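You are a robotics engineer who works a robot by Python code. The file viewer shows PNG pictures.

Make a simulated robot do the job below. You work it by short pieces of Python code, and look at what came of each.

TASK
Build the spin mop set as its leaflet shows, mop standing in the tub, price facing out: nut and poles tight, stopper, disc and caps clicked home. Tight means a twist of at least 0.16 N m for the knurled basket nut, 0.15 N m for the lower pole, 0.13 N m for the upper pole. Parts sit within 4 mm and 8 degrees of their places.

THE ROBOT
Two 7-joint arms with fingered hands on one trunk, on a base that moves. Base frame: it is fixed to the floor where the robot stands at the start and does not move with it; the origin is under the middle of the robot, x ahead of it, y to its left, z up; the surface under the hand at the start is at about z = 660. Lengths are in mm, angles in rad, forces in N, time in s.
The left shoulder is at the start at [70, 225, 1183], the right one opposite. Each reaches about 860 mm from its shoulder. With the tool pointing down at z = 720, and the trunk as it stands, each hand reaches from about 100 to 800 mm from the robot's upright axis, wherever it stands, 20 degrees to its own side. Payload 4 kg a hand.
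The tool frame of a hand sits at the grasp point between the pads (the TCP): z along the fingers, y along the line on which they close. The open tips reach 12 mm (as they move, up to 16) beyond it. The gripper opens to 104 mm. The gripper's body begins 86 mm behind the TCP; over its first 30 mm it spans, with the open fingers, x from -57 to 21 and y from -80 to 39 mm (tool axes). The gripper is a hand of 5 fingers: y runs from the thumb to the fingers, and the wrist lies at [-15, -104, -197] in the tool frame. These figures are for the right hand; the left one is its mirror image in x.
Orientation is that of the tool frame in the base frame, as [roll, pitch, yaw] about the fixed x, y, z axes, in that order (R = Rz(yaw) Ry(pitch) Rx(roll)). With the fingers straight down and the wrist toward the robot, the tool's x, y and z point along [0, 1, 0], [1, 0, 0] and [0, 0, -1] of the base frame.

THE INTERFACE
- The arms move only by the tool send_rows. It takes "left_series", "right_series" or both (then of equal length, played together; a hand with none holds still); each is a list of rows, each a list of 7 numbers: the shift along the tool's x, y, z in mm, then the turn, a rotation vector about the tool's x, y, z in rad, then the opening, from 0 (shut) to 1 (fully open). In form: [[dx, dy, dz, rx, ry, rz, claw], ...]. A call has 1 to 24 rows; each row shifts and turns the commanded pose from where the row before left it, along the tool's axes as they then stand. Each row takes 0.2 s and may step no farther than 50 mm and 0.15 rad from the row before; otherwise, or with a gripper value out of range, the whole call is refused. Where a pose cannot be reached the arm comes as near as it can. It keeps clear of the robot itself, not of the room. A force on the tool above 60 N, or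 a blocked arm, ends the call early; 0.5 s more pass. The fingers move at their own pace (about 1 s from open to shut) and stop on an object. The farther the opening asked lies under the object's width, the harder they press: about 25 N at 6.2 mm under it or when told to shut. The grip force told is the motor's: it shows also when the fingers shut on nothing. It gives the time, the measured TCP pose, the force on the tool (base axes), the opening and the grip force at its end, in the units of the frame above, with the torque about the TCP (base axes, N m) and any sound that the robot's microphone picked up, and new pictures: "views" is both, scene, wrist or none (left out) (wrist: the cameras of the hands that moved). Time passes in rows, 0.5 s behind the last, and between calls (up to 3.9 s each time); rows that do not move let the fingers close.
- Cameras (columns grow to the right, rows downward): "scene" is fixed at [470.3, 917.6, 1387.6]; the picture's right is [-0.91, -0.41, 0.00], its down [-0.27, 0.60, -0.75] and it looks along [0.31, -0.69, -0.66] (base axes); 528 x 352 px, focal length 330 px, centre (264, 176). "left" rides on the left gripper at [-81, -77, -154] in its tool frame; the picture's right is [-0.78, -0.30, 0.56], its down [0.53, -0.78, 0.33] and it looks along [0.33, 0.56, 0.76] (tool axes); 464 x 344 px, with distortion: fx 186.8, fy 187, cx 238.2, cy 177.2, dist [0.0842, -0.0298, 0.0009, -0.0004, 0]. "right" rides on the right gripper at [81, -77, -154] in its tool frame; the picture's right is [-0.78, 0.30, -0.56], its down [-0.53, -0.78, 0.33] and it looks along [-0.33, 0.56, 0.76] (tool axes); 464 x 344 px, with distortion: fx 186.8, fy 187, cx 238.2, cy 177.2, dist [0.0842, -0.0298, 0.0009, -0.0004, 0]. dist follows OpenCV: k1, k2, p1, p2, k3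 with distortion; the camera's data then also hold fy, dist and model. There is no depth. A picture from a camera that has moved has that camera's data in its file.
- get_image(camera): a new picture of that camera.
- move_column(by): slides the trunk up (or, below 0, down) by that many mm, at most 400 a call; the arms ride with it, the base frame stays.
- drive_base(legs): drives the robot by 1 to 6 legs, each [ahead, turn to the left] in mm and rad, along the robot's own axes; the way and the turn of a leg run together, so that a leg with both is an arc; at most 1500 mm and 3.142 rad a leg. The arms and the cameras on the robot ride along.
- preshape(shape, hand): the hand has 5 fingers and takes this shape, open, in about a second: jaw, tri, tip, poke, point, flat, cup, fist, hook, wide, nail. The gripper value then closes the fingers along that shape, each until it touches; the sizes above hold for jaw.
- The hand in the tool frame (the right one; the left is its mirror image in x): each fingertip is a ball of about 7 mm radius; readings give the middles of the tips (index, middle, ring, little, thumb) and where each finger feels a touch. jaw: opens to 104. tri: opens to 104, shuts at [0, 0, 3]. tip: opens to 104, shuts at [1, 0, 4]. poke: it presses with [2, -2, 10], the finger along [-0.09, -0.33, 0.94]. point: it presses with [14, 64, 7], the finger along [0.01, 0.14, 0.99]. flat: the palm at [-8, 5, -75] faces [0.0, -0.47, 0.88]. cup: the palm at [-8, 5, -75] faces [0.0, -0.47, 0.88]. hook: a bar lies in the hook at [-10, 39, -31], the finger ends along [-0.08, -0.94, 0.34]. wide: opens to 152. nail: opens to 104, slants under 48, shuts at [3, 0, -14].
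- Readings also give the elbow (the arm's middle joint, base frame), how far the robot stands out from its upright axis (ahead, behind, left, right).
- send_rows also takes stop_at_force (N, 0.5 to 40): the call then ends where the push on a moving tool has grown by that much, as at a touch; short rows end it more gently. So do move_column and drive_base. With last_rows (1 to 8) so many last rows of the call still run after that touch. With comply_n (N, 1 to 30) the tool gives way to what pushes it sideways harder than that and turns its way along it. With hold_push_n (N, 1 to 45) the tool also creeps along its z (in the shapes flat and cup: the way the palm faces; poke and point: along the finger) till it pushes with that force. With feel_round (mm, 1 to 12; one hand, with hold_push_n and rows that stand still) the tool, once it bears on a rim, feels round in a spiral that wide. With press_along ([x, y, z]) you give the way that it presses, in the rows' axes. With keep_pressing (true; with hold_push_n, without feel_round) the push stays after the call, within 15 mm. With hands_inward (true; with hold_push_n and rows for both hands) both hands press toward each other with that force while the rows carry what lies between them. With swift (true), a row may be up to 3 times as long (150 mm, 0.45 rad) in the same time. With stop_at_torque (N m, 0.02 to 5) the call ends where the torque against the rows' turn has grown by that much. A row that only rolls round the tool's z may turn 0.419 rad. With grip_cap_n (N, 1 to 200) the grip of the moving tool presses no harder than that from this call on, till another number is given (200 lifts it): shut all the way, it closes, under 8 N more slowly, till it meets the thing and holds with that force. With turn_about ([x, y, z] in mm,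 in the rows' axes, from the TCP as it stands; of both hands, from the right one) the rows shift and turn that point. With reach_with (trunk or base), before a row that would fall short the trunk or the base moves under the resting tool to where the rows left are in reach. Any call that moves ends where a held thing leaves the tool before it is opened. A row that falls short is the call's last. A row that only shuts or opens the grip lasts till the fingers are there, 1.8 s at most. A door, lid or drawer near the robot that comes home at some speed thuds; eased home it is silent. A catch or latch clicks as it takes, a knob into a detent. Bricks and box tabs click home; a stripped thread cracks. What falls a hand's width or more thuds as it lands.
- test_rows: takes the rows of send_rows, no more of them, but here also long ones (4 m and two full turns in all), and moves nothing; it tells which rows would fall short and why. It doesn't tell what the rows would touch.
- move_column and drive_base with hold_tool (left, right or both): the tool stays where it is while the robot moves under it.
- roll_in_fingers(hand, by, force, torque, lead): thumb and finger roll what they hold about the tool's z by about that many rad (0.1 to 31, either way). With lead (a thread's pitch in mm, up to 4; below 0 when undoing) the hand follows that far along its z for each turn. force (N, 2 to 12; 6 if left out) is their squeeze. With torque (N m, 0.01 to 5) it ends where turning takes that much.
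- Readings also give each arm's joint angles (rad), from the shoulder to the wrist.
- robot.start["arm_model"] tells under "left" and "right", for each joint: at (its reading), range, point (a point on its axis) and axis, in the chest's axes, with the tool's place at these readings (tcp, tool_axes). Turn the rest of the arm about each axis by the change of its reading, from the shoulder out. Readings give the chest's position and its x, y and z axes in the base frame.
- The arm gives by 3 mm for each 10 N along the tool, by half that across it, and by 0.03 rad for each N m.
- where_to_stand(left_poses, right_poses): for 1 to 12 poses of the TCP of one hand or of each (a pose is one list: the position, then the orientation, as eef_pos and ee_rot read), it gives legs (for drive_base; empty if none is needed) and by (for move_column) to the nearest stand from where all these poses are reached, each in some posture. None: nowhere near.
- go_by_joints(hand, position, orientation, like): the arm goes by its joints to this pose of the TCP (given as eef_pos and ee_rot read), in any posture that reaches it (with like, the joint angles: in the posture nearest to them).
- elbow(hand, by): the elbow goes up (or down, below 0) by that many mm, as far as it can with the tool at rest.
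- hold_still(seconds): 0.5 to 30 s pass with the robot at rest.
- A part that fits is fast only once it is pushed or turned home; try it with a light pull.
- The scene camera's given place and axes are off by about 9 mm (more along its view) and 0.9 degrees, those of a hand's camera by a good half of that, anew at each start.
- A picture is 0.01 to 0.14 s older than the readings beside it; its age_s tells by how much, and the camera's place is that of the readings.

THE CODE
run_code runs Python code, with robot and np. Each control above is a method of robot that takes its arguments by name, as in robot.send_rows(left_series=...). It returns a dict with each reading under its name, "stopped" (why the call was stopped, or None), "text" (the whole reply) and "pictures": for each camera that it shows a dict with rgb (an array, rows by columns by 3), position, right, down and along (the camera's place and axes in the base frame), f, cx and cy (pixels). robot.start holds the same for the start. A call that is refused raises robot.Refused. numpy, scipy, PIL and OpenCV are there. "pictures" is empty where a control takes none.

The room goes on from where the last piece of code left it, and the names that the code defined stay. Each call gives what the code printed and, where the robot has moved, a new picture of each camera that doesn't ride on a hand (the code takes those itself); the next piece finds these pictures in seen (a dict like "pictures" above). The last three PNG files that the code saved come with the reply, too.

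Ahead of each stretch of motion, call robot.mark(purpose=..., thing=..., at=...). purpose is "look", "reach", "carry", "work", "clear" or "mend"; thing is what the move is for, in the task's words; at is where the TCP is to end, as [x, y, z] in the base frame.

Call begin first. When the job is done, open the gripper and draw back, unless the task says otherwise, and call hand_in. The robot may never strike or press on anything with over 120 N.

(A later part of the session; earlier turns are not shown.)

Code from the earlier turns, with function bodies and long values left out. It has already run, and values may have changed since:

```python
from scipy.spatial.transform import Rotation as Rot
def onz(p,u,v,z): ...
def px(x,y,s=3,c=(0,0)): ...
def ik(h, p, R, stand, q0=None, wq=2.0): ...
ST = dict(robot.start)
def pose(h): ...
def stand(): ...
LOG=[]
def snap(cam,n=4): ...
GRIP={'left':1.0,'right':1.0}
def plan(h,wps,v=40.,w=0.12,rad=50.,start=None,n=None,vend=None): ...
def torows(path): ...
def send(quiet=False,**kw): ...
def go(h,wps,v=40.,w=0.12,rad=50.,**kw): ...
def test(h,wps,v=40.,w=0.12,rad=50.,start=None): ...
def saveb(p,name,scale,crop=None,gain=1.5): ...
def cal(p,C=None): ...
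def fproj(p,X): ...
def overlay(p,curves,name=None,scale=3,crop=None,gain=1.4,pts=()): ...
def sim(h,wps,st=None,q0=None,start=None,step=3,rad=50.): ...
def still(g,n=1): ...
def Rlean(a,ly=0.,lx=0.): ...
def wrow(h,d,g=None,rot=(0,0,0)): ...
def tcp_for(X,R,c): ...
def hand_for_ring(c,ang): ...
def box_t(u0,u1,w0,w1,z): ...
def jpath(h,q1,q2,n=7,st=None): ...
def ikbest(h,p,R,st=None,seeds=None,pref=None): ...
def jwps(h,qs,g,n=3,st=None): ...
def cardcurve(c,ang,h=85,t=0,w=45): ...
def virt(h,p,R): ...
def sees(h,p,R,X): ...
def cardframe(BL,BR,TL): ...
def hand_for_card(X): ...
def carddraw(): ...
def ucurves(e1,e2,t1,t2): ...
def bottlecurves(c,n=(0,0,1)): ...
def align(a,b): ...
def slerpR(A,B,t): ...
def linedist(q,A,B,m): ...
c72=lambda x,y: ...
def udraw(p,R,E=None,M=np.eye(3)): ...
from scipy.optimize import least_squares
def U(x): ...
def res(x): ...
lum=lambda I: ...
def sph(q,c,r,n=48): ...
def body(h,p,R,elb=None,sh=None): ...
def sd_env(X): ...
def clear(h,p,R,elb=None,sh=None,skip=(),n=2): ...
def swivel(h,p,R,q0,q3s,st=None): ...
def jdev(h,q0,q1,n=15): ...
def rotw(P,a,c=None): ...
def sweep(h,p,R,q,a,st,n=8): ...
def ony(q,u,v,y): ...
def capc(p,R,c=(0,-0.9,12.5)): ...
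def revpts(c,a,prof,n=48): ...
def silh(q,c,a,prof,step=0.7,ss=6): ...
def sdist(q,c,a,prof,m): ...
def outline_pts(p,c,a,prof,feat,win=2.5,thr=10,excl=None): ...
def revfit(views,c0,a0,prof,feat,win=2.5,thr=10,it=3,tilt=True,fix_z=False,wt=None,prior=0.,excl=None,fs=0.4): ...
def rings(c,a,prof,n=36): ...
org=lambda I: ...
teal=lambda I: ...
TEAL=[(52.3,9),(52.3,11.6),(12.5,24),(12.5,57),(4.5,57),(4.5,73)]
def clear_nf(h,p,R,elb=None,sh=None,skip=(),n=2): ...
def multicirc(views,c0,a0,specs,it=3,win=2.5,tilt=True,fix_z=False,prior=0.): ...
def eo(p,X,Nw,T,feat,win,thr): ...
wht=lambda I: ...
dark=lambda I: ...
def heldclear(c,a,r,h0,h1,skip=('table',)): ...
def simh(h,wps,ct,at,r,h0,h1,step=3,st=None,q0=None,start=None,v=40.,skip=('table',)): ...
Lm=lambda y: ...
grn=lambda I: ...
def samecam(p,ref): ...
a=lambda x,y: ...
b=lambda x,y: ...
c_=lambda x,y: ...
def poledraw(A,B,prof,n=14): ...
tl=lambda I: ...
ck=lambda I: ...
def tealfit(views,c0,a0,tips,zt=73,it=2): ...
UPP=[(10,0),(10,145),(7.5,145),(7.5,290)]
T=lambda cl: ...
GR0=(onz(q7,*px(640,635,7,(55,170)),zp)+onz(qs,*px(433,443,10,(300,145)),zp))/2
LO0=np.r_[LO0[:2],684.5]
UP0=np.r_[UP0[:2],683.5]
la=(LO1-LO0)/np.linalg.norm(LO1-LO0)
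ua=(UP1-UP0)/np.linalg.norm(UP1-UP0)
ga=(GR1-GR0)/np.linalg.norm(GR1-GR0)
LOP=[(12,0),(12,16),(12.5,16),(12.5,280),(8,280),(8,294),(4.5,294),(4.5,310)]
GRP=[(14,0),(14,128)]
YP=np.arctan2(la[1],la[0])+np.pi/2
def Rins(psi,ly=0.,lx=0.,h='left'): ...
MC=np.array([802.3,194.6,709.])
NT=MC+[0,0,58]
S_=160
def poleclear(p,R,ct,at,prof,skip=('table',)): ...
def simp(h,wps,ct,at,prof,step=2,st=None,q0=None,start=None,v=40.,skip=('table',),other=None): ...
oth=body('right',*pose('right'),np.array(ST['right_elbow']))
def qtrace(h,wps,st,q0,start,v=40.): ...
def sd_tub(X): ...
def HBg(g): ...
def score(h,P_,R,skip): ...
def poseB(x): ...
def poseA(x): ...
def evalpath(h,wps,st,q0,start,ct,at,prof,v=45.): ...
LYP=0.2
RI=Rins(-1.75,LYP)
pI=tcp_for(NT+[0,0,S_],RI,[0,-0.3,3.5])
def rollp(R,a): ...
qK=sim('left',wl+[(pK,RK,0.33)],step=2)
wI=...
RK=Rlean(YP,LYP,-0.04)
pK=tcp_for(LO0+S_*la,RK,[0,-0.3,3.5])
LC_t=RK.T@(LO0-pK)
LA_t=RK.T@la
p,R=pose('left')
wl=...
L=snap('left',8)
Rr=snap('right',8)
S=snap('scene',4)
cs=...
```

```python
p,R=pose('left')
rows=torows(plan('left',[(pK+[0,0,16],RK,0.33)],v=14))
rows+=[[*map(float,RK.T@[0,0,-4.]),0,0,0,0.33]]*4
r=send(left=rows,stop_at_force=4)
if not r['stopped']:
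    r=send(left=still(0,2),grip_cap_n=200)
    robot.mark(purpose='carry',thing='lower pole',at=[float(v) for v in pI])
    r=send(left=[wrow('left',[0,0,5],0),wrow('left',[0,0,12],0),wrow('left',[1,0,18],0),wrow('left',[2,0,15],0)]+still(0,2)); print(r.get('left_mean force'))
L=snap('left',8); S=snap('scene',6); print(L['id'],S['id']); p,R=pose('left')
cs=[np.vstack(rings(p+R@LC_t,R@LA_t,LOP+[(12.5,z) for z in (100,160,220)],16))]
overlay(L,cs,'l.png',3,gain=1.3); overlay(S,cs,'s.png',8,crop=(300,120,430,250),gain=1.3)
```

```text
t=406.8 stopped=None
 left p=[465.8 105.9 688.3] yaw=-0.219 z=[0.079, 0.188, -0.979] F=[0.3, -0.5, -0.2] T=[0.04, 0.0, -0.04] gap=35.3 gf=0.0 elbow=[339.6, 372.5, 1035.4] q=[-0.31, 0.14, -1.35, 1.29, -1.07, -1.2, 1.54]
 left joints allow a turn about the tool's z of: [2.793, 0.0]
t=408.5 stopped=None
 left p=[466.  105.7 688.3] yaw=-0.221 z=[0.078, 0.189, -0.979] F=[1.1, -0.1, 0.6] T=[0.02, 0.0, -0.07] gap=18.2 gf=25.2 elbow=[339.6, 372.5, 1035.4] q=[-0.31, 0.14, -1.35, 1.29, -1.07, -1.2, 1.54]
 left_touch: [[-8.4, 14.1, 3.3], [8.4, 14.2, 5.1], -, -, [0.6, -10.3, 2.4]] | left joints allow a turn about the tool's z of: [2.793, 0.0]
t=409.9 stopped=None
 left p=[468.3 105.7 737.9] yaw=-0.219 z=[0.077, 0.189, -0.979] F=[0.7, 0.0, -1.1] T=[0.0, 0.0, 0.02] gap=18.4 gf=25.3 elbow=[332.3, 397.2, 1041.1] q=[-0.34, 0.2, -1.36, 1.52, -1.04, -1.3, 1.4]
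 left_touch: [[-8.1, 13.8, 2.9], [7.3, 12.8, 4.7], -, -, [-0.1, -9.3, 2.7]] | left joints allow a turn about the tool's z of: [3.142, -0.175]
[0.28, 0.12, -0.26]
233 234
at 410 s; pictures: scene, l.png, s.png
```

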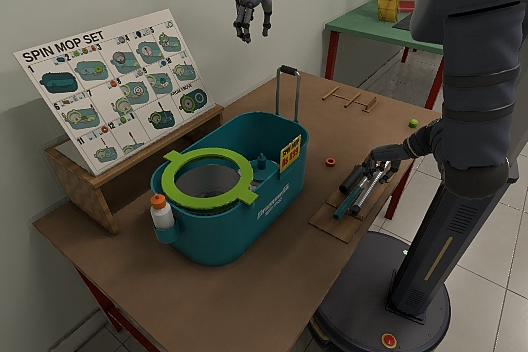

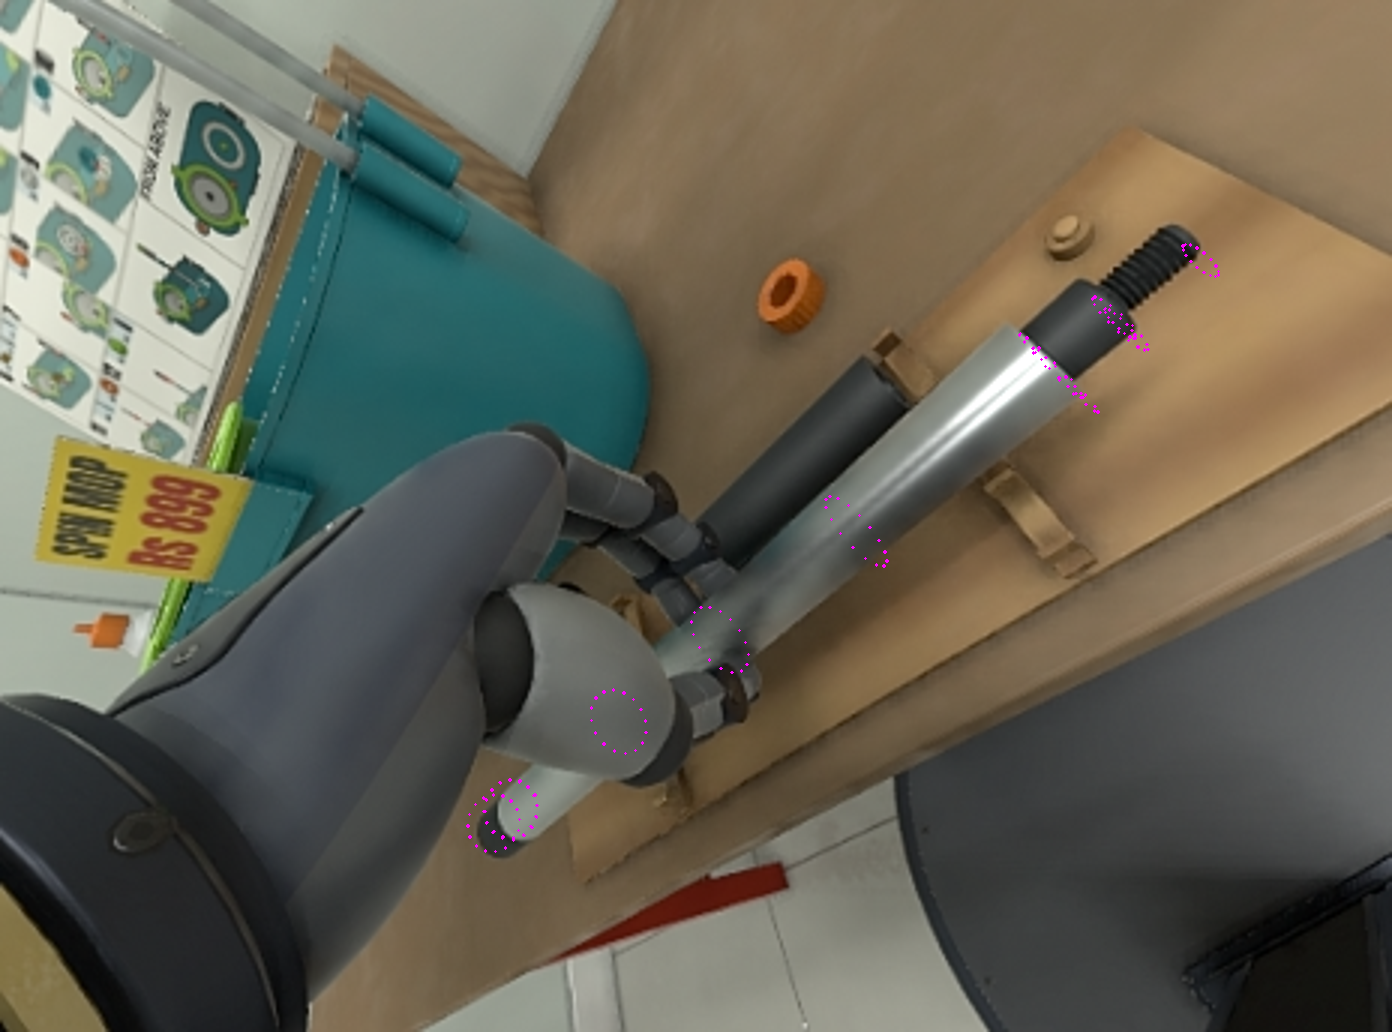

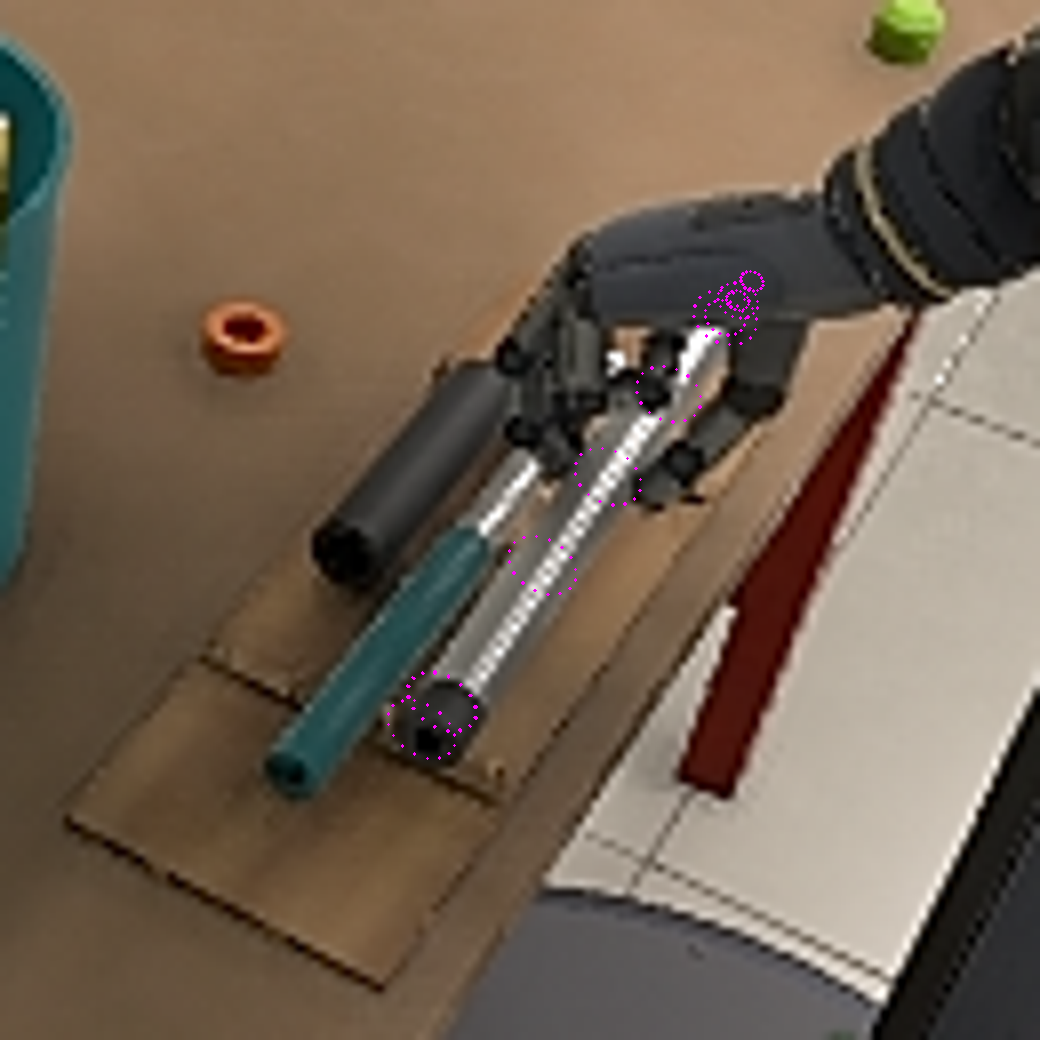

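```python
def polefit(c0,a0,pts,lines=(),prior=None):
    """pts: (q,uv,s); lines: (q,uv) on the axis"""
    a0=np.array(a0,float); e1=np.cross(a0,[0.3,0.5,0.8]); e1/=np.linalg.norm(e1); e2=np.cross(a0,e1)
    def un(x): a=a0+x[3]*e1+x[4]*e2; return np.array(c0)+x[:3],a/np.linalg.norm(a)
    def f(x):
        c,a=un(x); r=[fproj(q,c+s*a)[0]-np.array(m) for q,m,s in pts]+[[linedist(q,c-20*a,c+330*a,np.array(m))] for q,m in lines]
        if prior is not None: d=prior[0]-c; r.append(prior[1]*(d-(d@a)*a))
        return np.r_[np.concatenate(r),0.01*x]
    s=least_squares(f,np.zeros(5),x_scale=[1,1,1,.01,.01]); return (*un(s.x),s.fun[:-5].round(1))
ql,qs=cal(L),cal(S); sp=lambda x,y:px(x,y,8,(300,120))
c,a_,e=polefit(p+R@LC_t,R@LA_t,[(ql,px(1177,243),309),(ql,px(1107,305),294),(ql,px(1040,350),280),(ql,px(497,835),0),(qs,sp(427,738),0)],[(qs,sp(600,480)),(qs,sp(690,355)),(ql,px(850,520))])
print(c,a_,e,R.T@(c-p),R.T@a_,R.T@(c+160*a_-p))
LC_t=R.T@(c-p); LA_t=R.T@a_
RI=Rins(-1.75,LYP,-0.04); RI=align(RI@LA_t,np.array([0,0,1.]))@RI; MC=np.array([802.3,195.3,709.5]); NT=MC+[0,0,57.5]; pI=tcp_for(NT,RI,LC_t); print(pI)
wI=[([560,165,860],rollp(RK,0.18),0),([632,220,968],rollp(RK,0.2),0),([760,275,1000],slerpR(rollp(RK,0.1),RI,0.1),0),([812,235,1045],slerpR(RK,RI,0.6),0),(pI+[0,0,105],RI,0),(pI+[0,0,30],RI,0)]
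simp('left',wI,LC_t,LA_t,LOP,other=oth,skip=('table','mop','tealc')); test('left',wI)
```

```text
[497.11 263.25 734.5 ] [-0.18 -0.98  0.01] [-0.2 -0.7 -1.1 -0.6  1.2  1.5 -0.1 -0.7  0.9 -0.3 -0.4  0.4 -0.3] [156.11  -6.22  35.4 ] [-0.98  0.04 -0.21] [-0.16 -0.02  1.62]
[802.54 196.9  927.19]
[468. 106. 738.] e=0 [-0.34  0.2  -1.36  1.52 -1.04 -1.29  1.4 ] elb [ 330.  394. 1042.] [(161, 'fing', 'tub')] pole (179, 'card') other 443
[497. 125. 777.] e=0 [-0.32  0.28 -1.31  1.76 -0.9  -1.35  1.21] elb [ 339.  421. 1044.] [(123, 'fing', 'tub')] pole (144, 'card') other 406
[541. 153. 835.] e=0 [-0.26  0.36 -1.22  2.04 -0.68 -1.48  0.97] elb [ 360.  445. 1045.] [(68, 'fing', 'tub')] pole (104, 'card') other 328
[583. 182. 894.] e=0 [-0.19  0.4  -1.12  2.26 -0.5  -1.64  0.79] elb [ 387.  458. 1045.] [(45, 'fing', 'card')] pole (69, 'card') other 269
[625. 213. 952.] e=0 [-0.09  0.42 -0.97  2.43 -0.32 -1.79  0.65] elb [ 421.  466. 1044.] [(56, 'fing', 'card')] pole (47, 'card') other 232
[689. 244. 982.] e=0 [ 0.01  0.49 -0.73  2.45 -0.04 -1.74  0.59] elb [ 454.  487. 1054.] [(98, 'fing', 'card')] pole (51, 'card') other 186
[ 757.  269. 1002.] e=0 [ 0.07  0.55 -0.48  2.37  0.27 -1.56  0.54] elb [ 475.  509. 1068.] [(121, 'thumb', 'card')] pole (40, 'Ugrip') other 153
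[ 779.  261. 1016.] e=0 [ 0.05  0.55 -0.31  2.31  0.51 -1.41  0.54] elb [ 469.  511. 1068.] [(136, 'thumb', 'card')] pole (72, 'Ugrip') other 117
[ 794.  249. 1030.] e=0 [ 0.02  0.52 -0.2   2.24  0.73 -1.27  0.51] elb [ 461.  506. 1064.] [(150, 'thumb', 'card')] pole (58, 'ring') other 88
[ 808.  236. 1041.] e=0 [-0.01  0.48 -0.11  2.15  0.94 -1.16  0.45] elb [ 455.  494. 1057.] [(160, 'thumb', 'card')] pole (44, 'ring') other 75
[ 809.  223. 1041.] e=0 [-0.06  0.41 -0.06  2.05  1.15 -1.06  0.35] elb [ 439.  477. 1048.] [(155, 'thumb', 'card')] pole (27, 'ring') other 82
[ 805.  208. 1036.] e=0 [-0.1   0.32 -0.02  1.94  1.38 -1.01  0.22] elb [ 424.  451. 1039.] [(143, 'thumb', 'card')] pole (57, 'ring') other 92
[ 803.  197. 1000.] e=0 [-0.12  0.21  0.01  1.74  1.58 -1.02 -0.02] elb [ 415.  416. 1029.] [(89, 'flange', 'card')] pole (95, 'ring') other 95
[803. 197. 957.] e=0 [-0.11  0.18  0.01  1.59  1.63 -1.03 -0.18] elb [ 418.  405. 1027.] [(57, 'flange', 'card')] pole (95, 'ring') other 95
every row is in reach
left fingertips at the last pose, as now bent (base frame): [[819.0, 188.0, 965.0], [819.0, 191.0, 950.0], [809.0, 266.0, 947.0], [809.0, 273.0, 936.0], [787.0, 195.0, 957.0]]
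at 410 s; pictures: scene
```

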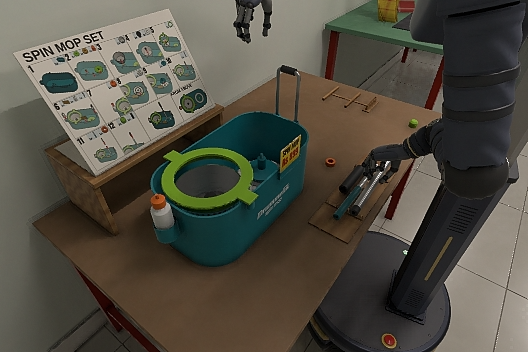

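```python
r=send(left=torows(plan('left',wI,v=40,w=0.12))+still(0,2))
L=snap('left',8); Rr=snap('right',8); S=snap('scene',6); print(L['id'],Rr['id'],S['id']); p,R=pose('left')
cs=[np.vstack(rings(p+R@LC_t,R@LA_t,LOP+[(12.5,z) for z in (100,160,220)],16)),np.vstack(rings(MC,[0,0,1.],TEAL[1:],24))]
overlay(L,cs,'l.png',3,gain=1.5); overlay(Rr,cs,'r.png',3,gain=1.5)
```

```text
t=416.2 stopped=None
 left p=[802.2 195.9 957.2] yaw=-0.146 z=[-0.133, -0.969, -0.209] F=[0.0, -1.4, -1.1] T=[0.02, -0.01, 0.0] gap=17.6 gf=24.6 elbow=[420.2, 420.2, 1030.2] q=[-0.11, 0.22, -0.04, 1.59, 1.68, -0.99, -0.18]
 left_touch: [[-10.3, 13.9, 2.9], [7.6, 13.1, 3.8], -, -, [-1.0, -10.6, 2.2]] | left joints allow a turn about the tool's z of: [1.745, -3.491]
235 236 237
at 416 s; pictures: scene, l.png, r.png
```

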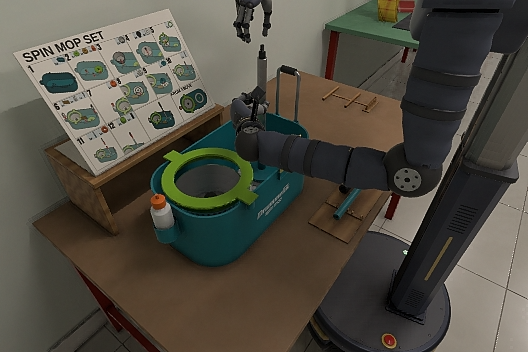

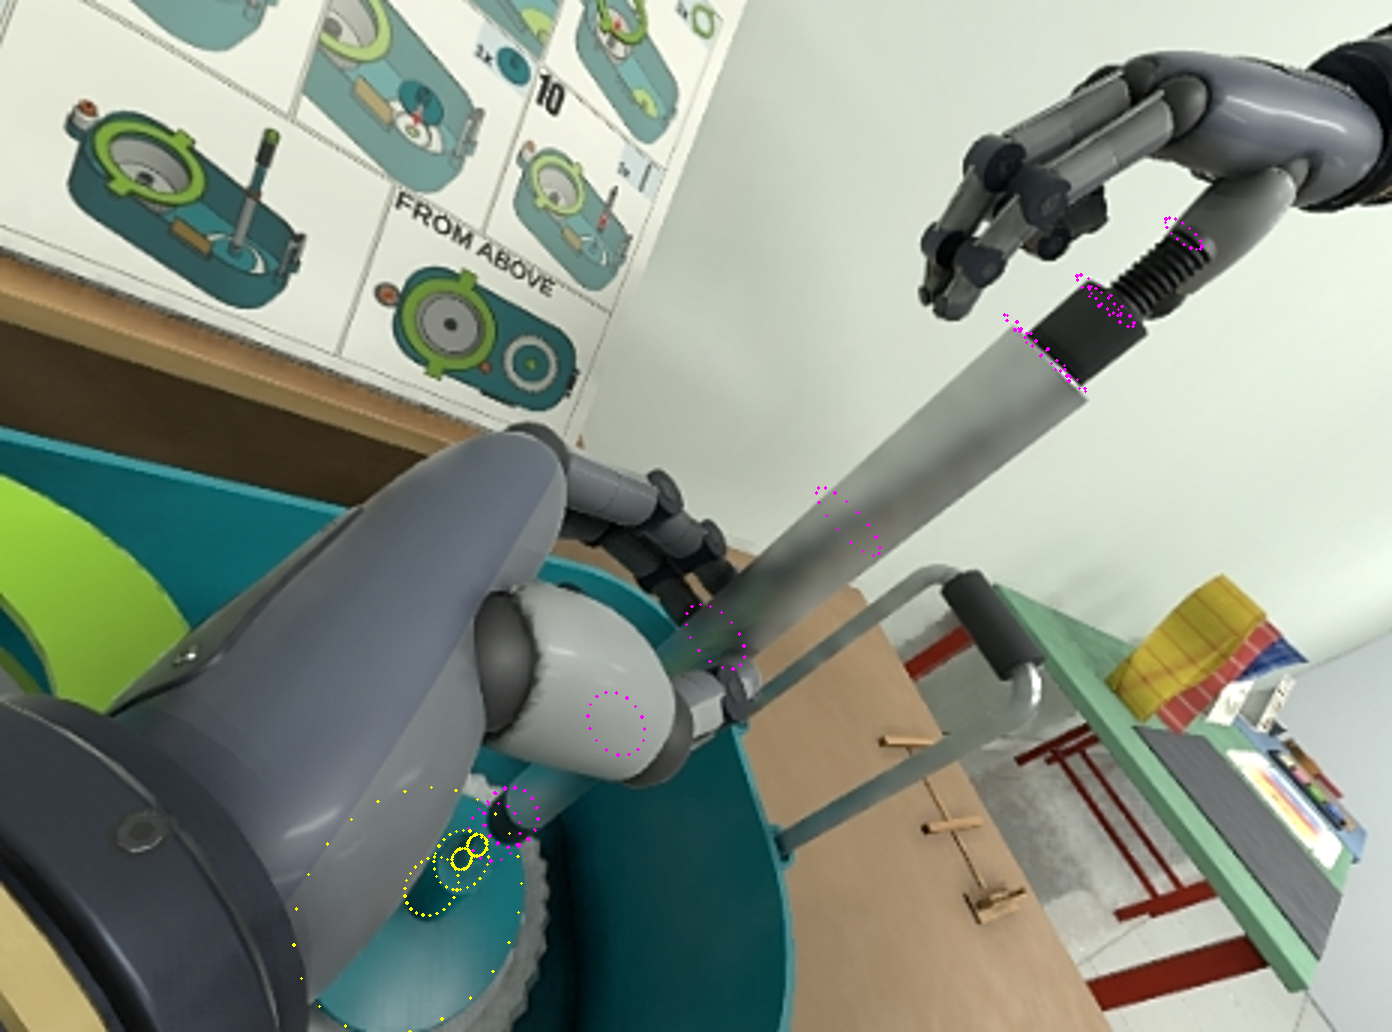

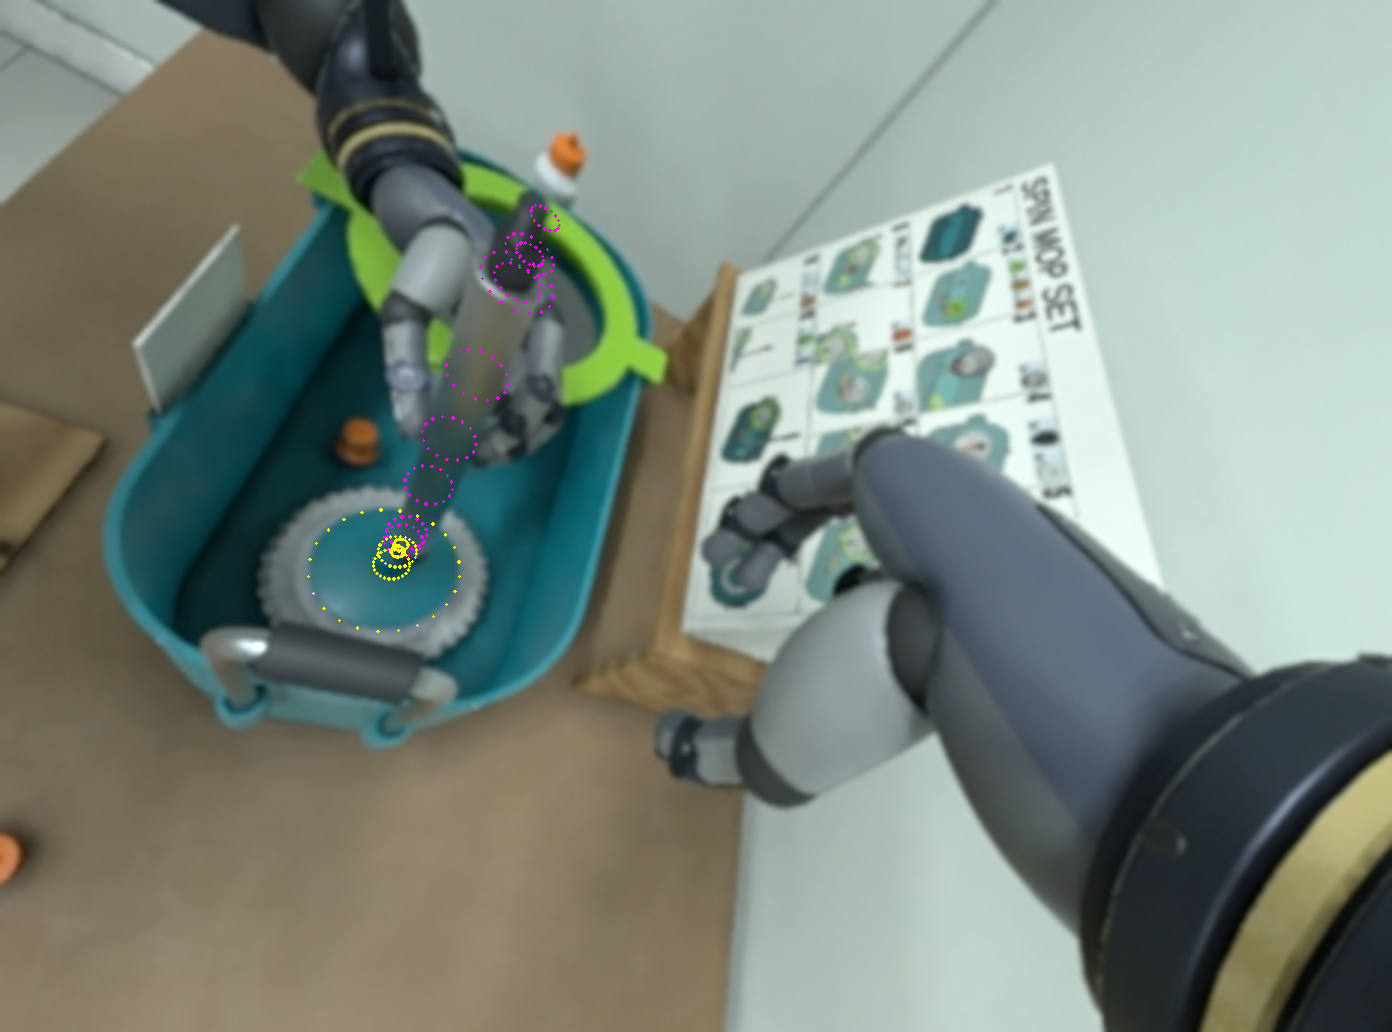

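```python
saveb(L,'l.png',14,crop=(125,245,200,315),gain=2.0)
saveb(Rr,'r.png',7,crop=(95,55,205,215),gain=2.0)
saveb(S,'s.png',7,crop=(230,30,300,200),gain=1.6)
```

```text
at 416 s; pictures: l.png, r.png, s.png
```

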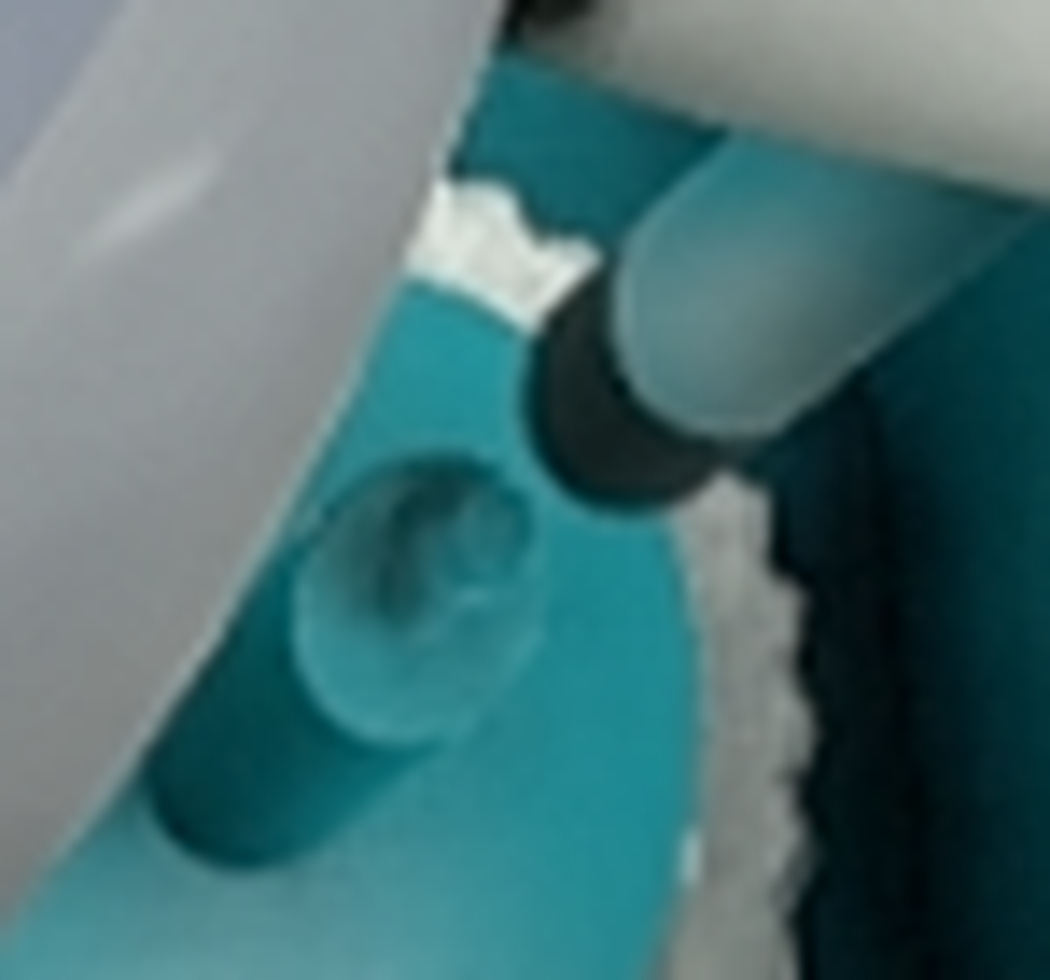

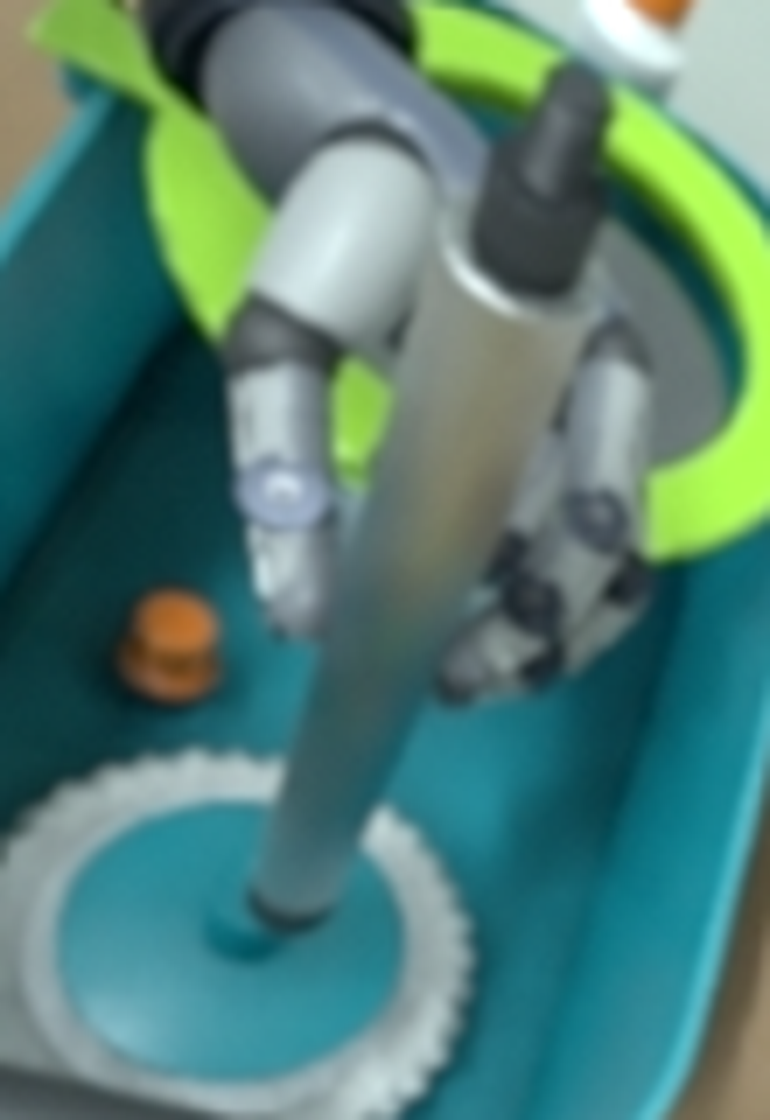

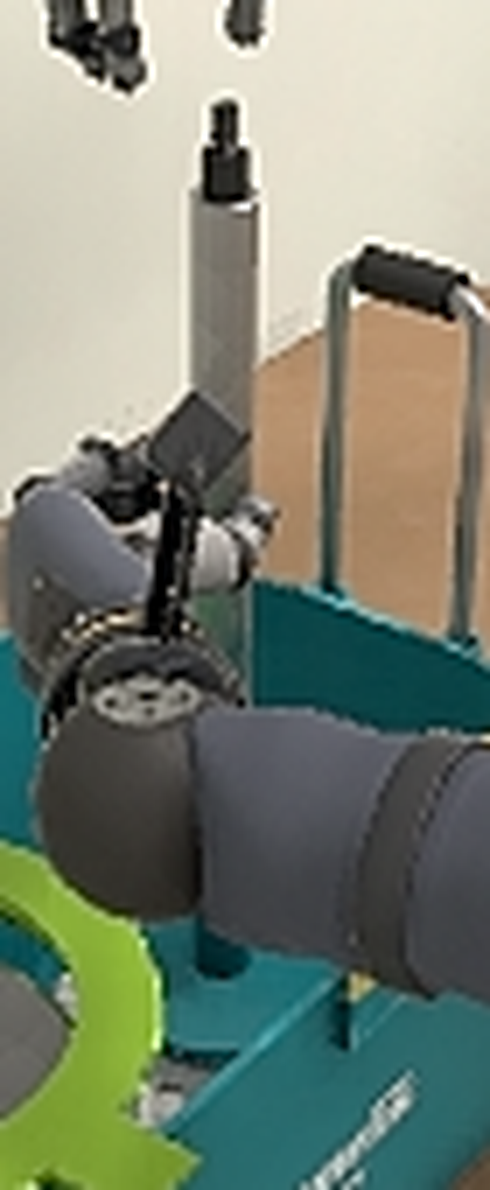

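```python
ql,qr,qs=cal(L),cal(Rr),cal(S); lz=lambda x,y:px(x,y,14,(125,245)); rz=lambda x,y:px(x,y,7,(95,55)); sz=lambda x,y:px(x,y,7,(230,30))
c,a_,e=polefit(p+R@LC_t,R@LA_t,[(ql,px(1195,248),309),(ql,px(1115,308),294),(ql,px(1048,363),280),(ql,lz(650,366),0),(qr,rz(578,88),309),(qr,rz(518,255),280),(qr,rz(291,895),0),(qs,sz(224,105),309),(qs,sz(225,197),280)],[(qs,sz(222,380)),(qs,sz(222,660))])
print(c,a_,e,R.T@(c-p),R.T@a_)
for v in (L,Rr):
    print(v['cam'],'teal',revfit([v],MC,[0,0,1],TEAL[:2],tl,it=3,tilt=False,fix_z=True,thr=10))
print('left: neck top',onz(ql,*lz(420,599),767),'stud tip',onz(ql,*lz(485,540),783),'socket',onz(ql,*lz(650,366),c[2]))
print('right: socket',onz(qr,*rz(291,895),c[2]))
blk=lambda I:-I.max(-1)
for v in (L,Rr): print(v['cam'],'socket fit',revfit([v],c,a_,[(11.5,0),(11.5,4)],blk,it=3,tilt=False,fix_z=True,thr=15,win=1.5))
overlay(L,rings(c,a_,[(11.5,0),(12.5,16)])+rings(MC,[0,0,1.],TEAL[2:]),'l.png',14,crop=(125,245,200,315),gain=2.0)
```

```text
[807.29 184.66 796.87] [-0.03  0.04  1.  ] [-0.6 -1.2 -0.1  0.3  0.9 -0.6 -1.   0.1 -1.   1.1  0.2 -0.3 -0.   1.6  1.   1.5  0.7  0.2 -0.7 -0.2] [154.74   0.08  43.75] [-0.97  0.   -0.25]
left teal (array([800.32, 193.35, 709.5 ]), array([0., 0., 1.]), [(81, 0.11, -0.03)])
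right teal (array([801.98, 197.85, 709.5 ]), array([0., 0., 1.]), [(117, 0.42, -0.42)])
left: neck top [799.91 194.58 767.  ] stud tip [799.71 195.37 783.  ] socket [806.95 183.18 796.87]
right: socket [806.87 188.21 796.87]
left socket fit (array([805.48, 184.86, 796.87]), array([-0.03,  0.04,  1.  ]), [(29, 0.06, 0.01)])
right socket fit (array([807.21, 186.29, 796.87]), array([-0.03,  0.04,  1.  ]), [(13, 0.11, 0.07)])
at 416 s; pictures: l.png
```

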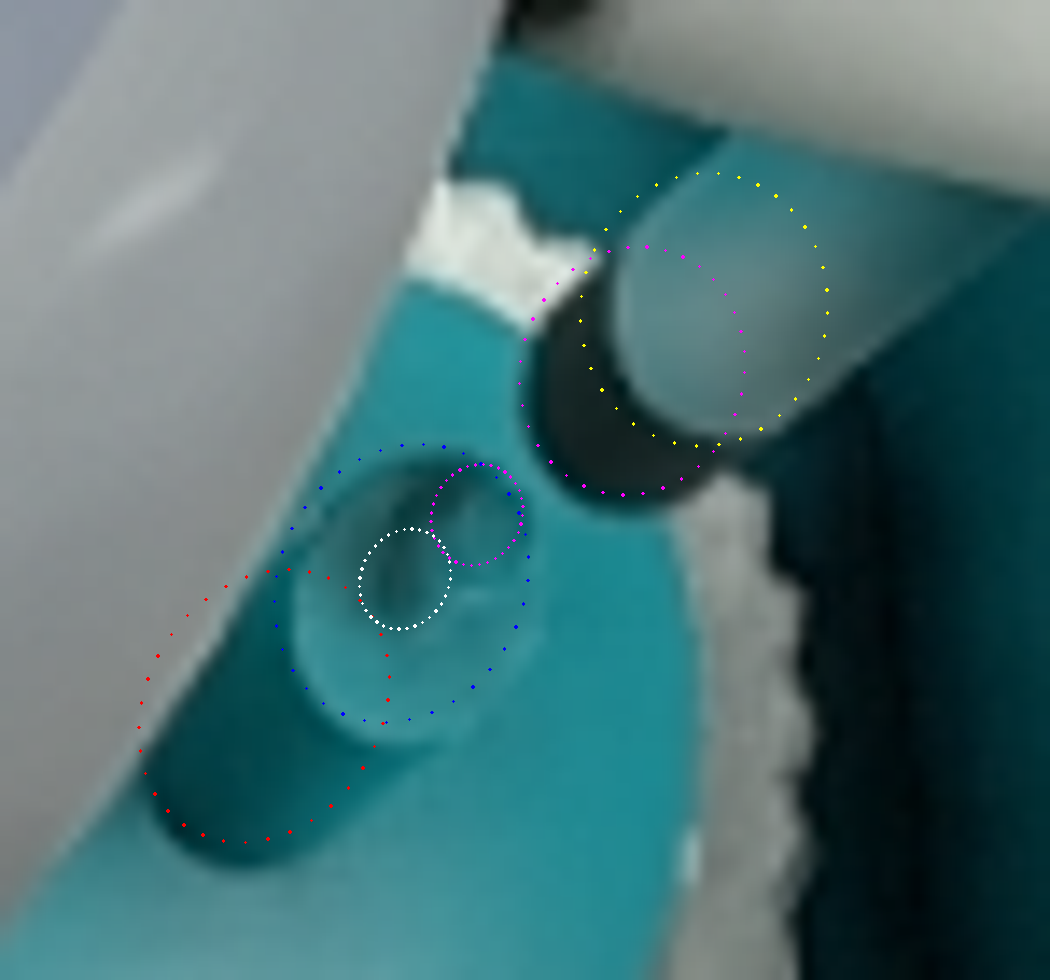

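```python
p,R=pose('left'); dR=align(a_,np.array([0,0,1.])); R2=dR@R; p2=c+[-5.7,10.7,-10]+dR@(p-c); print(p2)
r=send(left=torows(plan('left',[(p2,R2,0)],v=6,w=0.02))+still(0,1))
LC_t=R.T@(c-p); LA_t=R.T@a_
L=snap('left',8); Rr=snap('right',8); S=snap('scene',6); print(L['id'],Rr['id'],S['id']); p,R=pose('left')
c=p+R@LC_t; a_=R@LA_t
def sock_vs_teal(c,a_):
    o=[]
    for v in (L,Rr):
        t=revfit([v],MC,[0,0,1],TEAL[:2],tl,it=3,tilt=False,fix_z=True,thr=10); s=revfit([v],c,a_,[(12,0),(12,4)],blk,it=3,tilt=False,fix_z=True,thr=12,win=2)
        print(v['cam'],'teal',t[0],t[2],'socket',s[0],s[2],'d',(t[0]-s[0])[:2]); o.append((t[0],s[0]))
    return o
o=sock_vs_teal(c,a_)
overlay(L,rings(o[0][1],a_,[(12,0)])+rings(o[0][0],[0,0,1.],TEAL[2:]),'l.png',14,crop=(125,240,200,310),gain=2.0)
overlay(Rr,rings(o[1][1],a_,[(12,0),(12.5,280),(4.5,310)])+rings(o[1][0],[0,0,1.],TEAL[1:4]),'r.png',7,crop=(95,55,205,215),gain=2.0)
```

```text
[801.81 199.39 947.62]
t=417.5 stopped=None
 left p=[800.5 200.1 948.6] yaw=-0.148 z=[-0.142, -0.959, -0.246] F=[0.5, 0.0, -0.3] T=[0.0, -0.02, 0.03] gap=17.6 gf=25.2 elbow=[419.8, 426.1, 1031.0] q=[-0.11, 0.24, -0.05, 1.59, 1.64, -0.98, -0.14]
 left_touch: [[-10.1, 14.5, 2.9], [6.9, 12.0, 4.1], -, -, [-1.4, -9.8, 2.8]] | left joints allow a turn about the tool's z of: [1.745, -3.491]
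238 239 240
left teal [800.95 193.04 709.5 ] [(112, 0.17, -0.06)] socket [802.72 195.71 787.85] [(7, 0.63, -0.11)] d [-1.77 -2.67]
right teal [801.83 197.89 709.5 ] [(115, 0.34, -0.33)] socket [793.86 198.33 787.85] [(16, 0.04, 0.0)] d [ 7.97 -0.44]
at 418 s; pictures: scene, l.png, r.png
```

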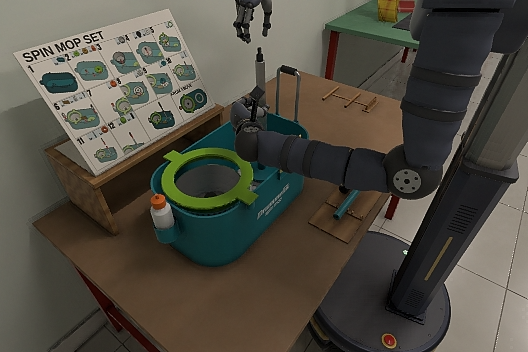

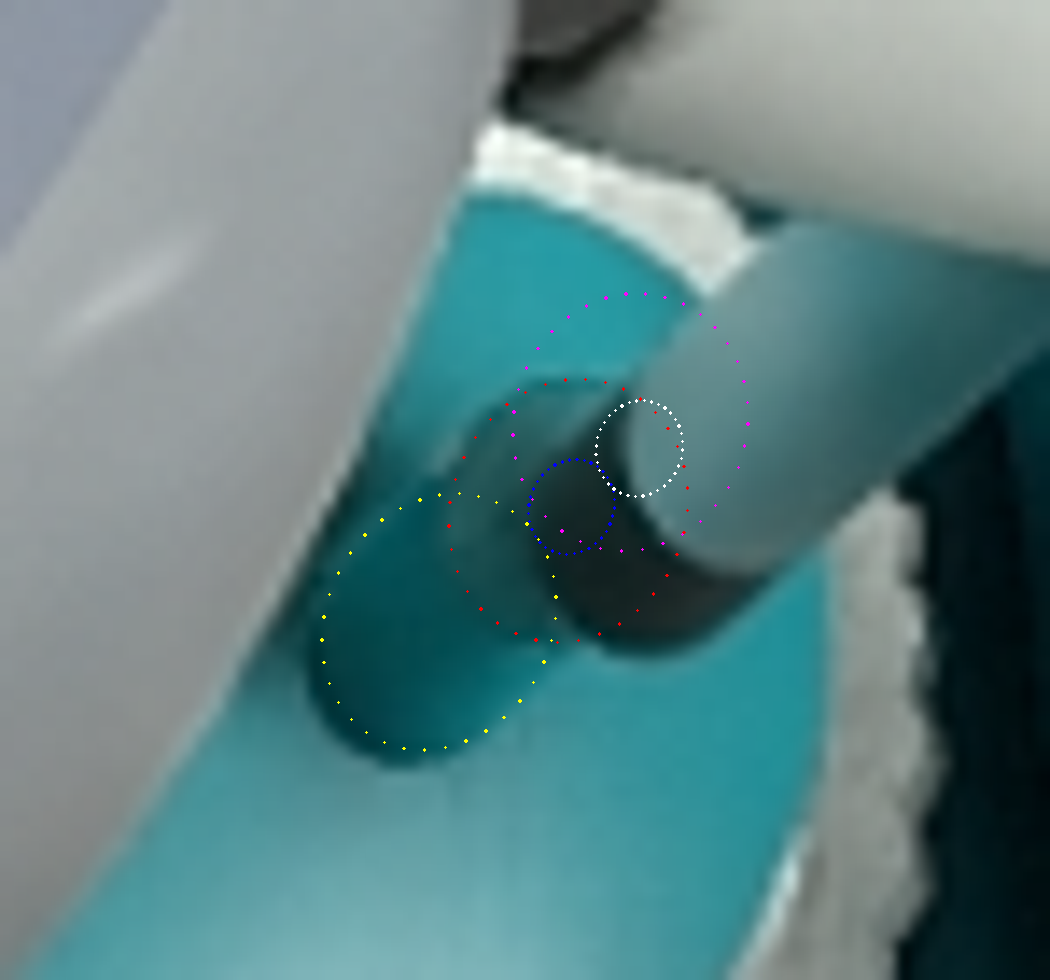

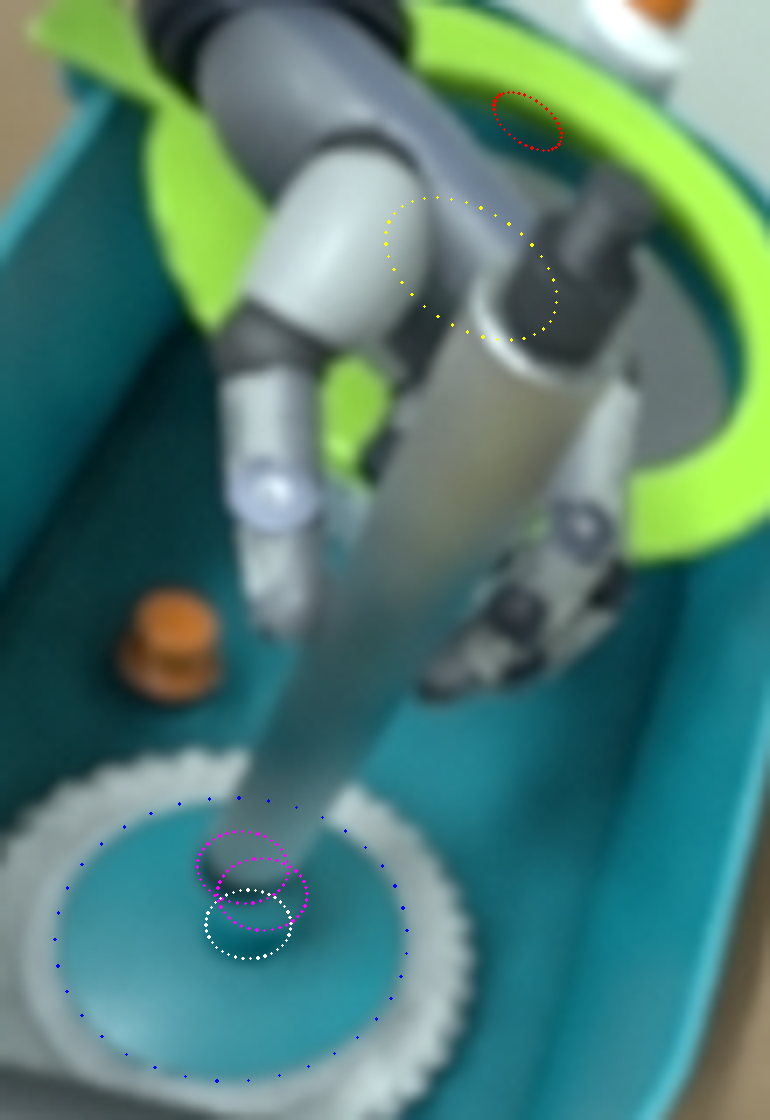

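```python
L=snap('left',8); Rr=snap('right',8); S=snap('scene',6); print(L['id'],Rr['id'],S['id'],ST['left_fingertips'])
for a0,b0 in ((238,L),(239,Rr)): print(np.abs(np.asarray(LOG[a0]['rgb'],float)-np.asarray(b0['rgb'],float)).max())
saveb(L,'l.png',3,gain=1.5)
saveb(Rr,'r.png',7,crop=(95,55,205,215),gain=2.0)
saveb(S,'s.png',7,crop=(230,30,300,200),gain=1.6)
```

```text
241 242 243 [[-10.0, 17.4, 3.6], [7.5, 17.2, 4.2], [25.5, -3.6, -65.8], [37.1, -4.9, -71.1], [-2.6, -14.7, 2.3]]
9.125
3.625
at 418 s; pictures: l.png, r.png, s.png
```

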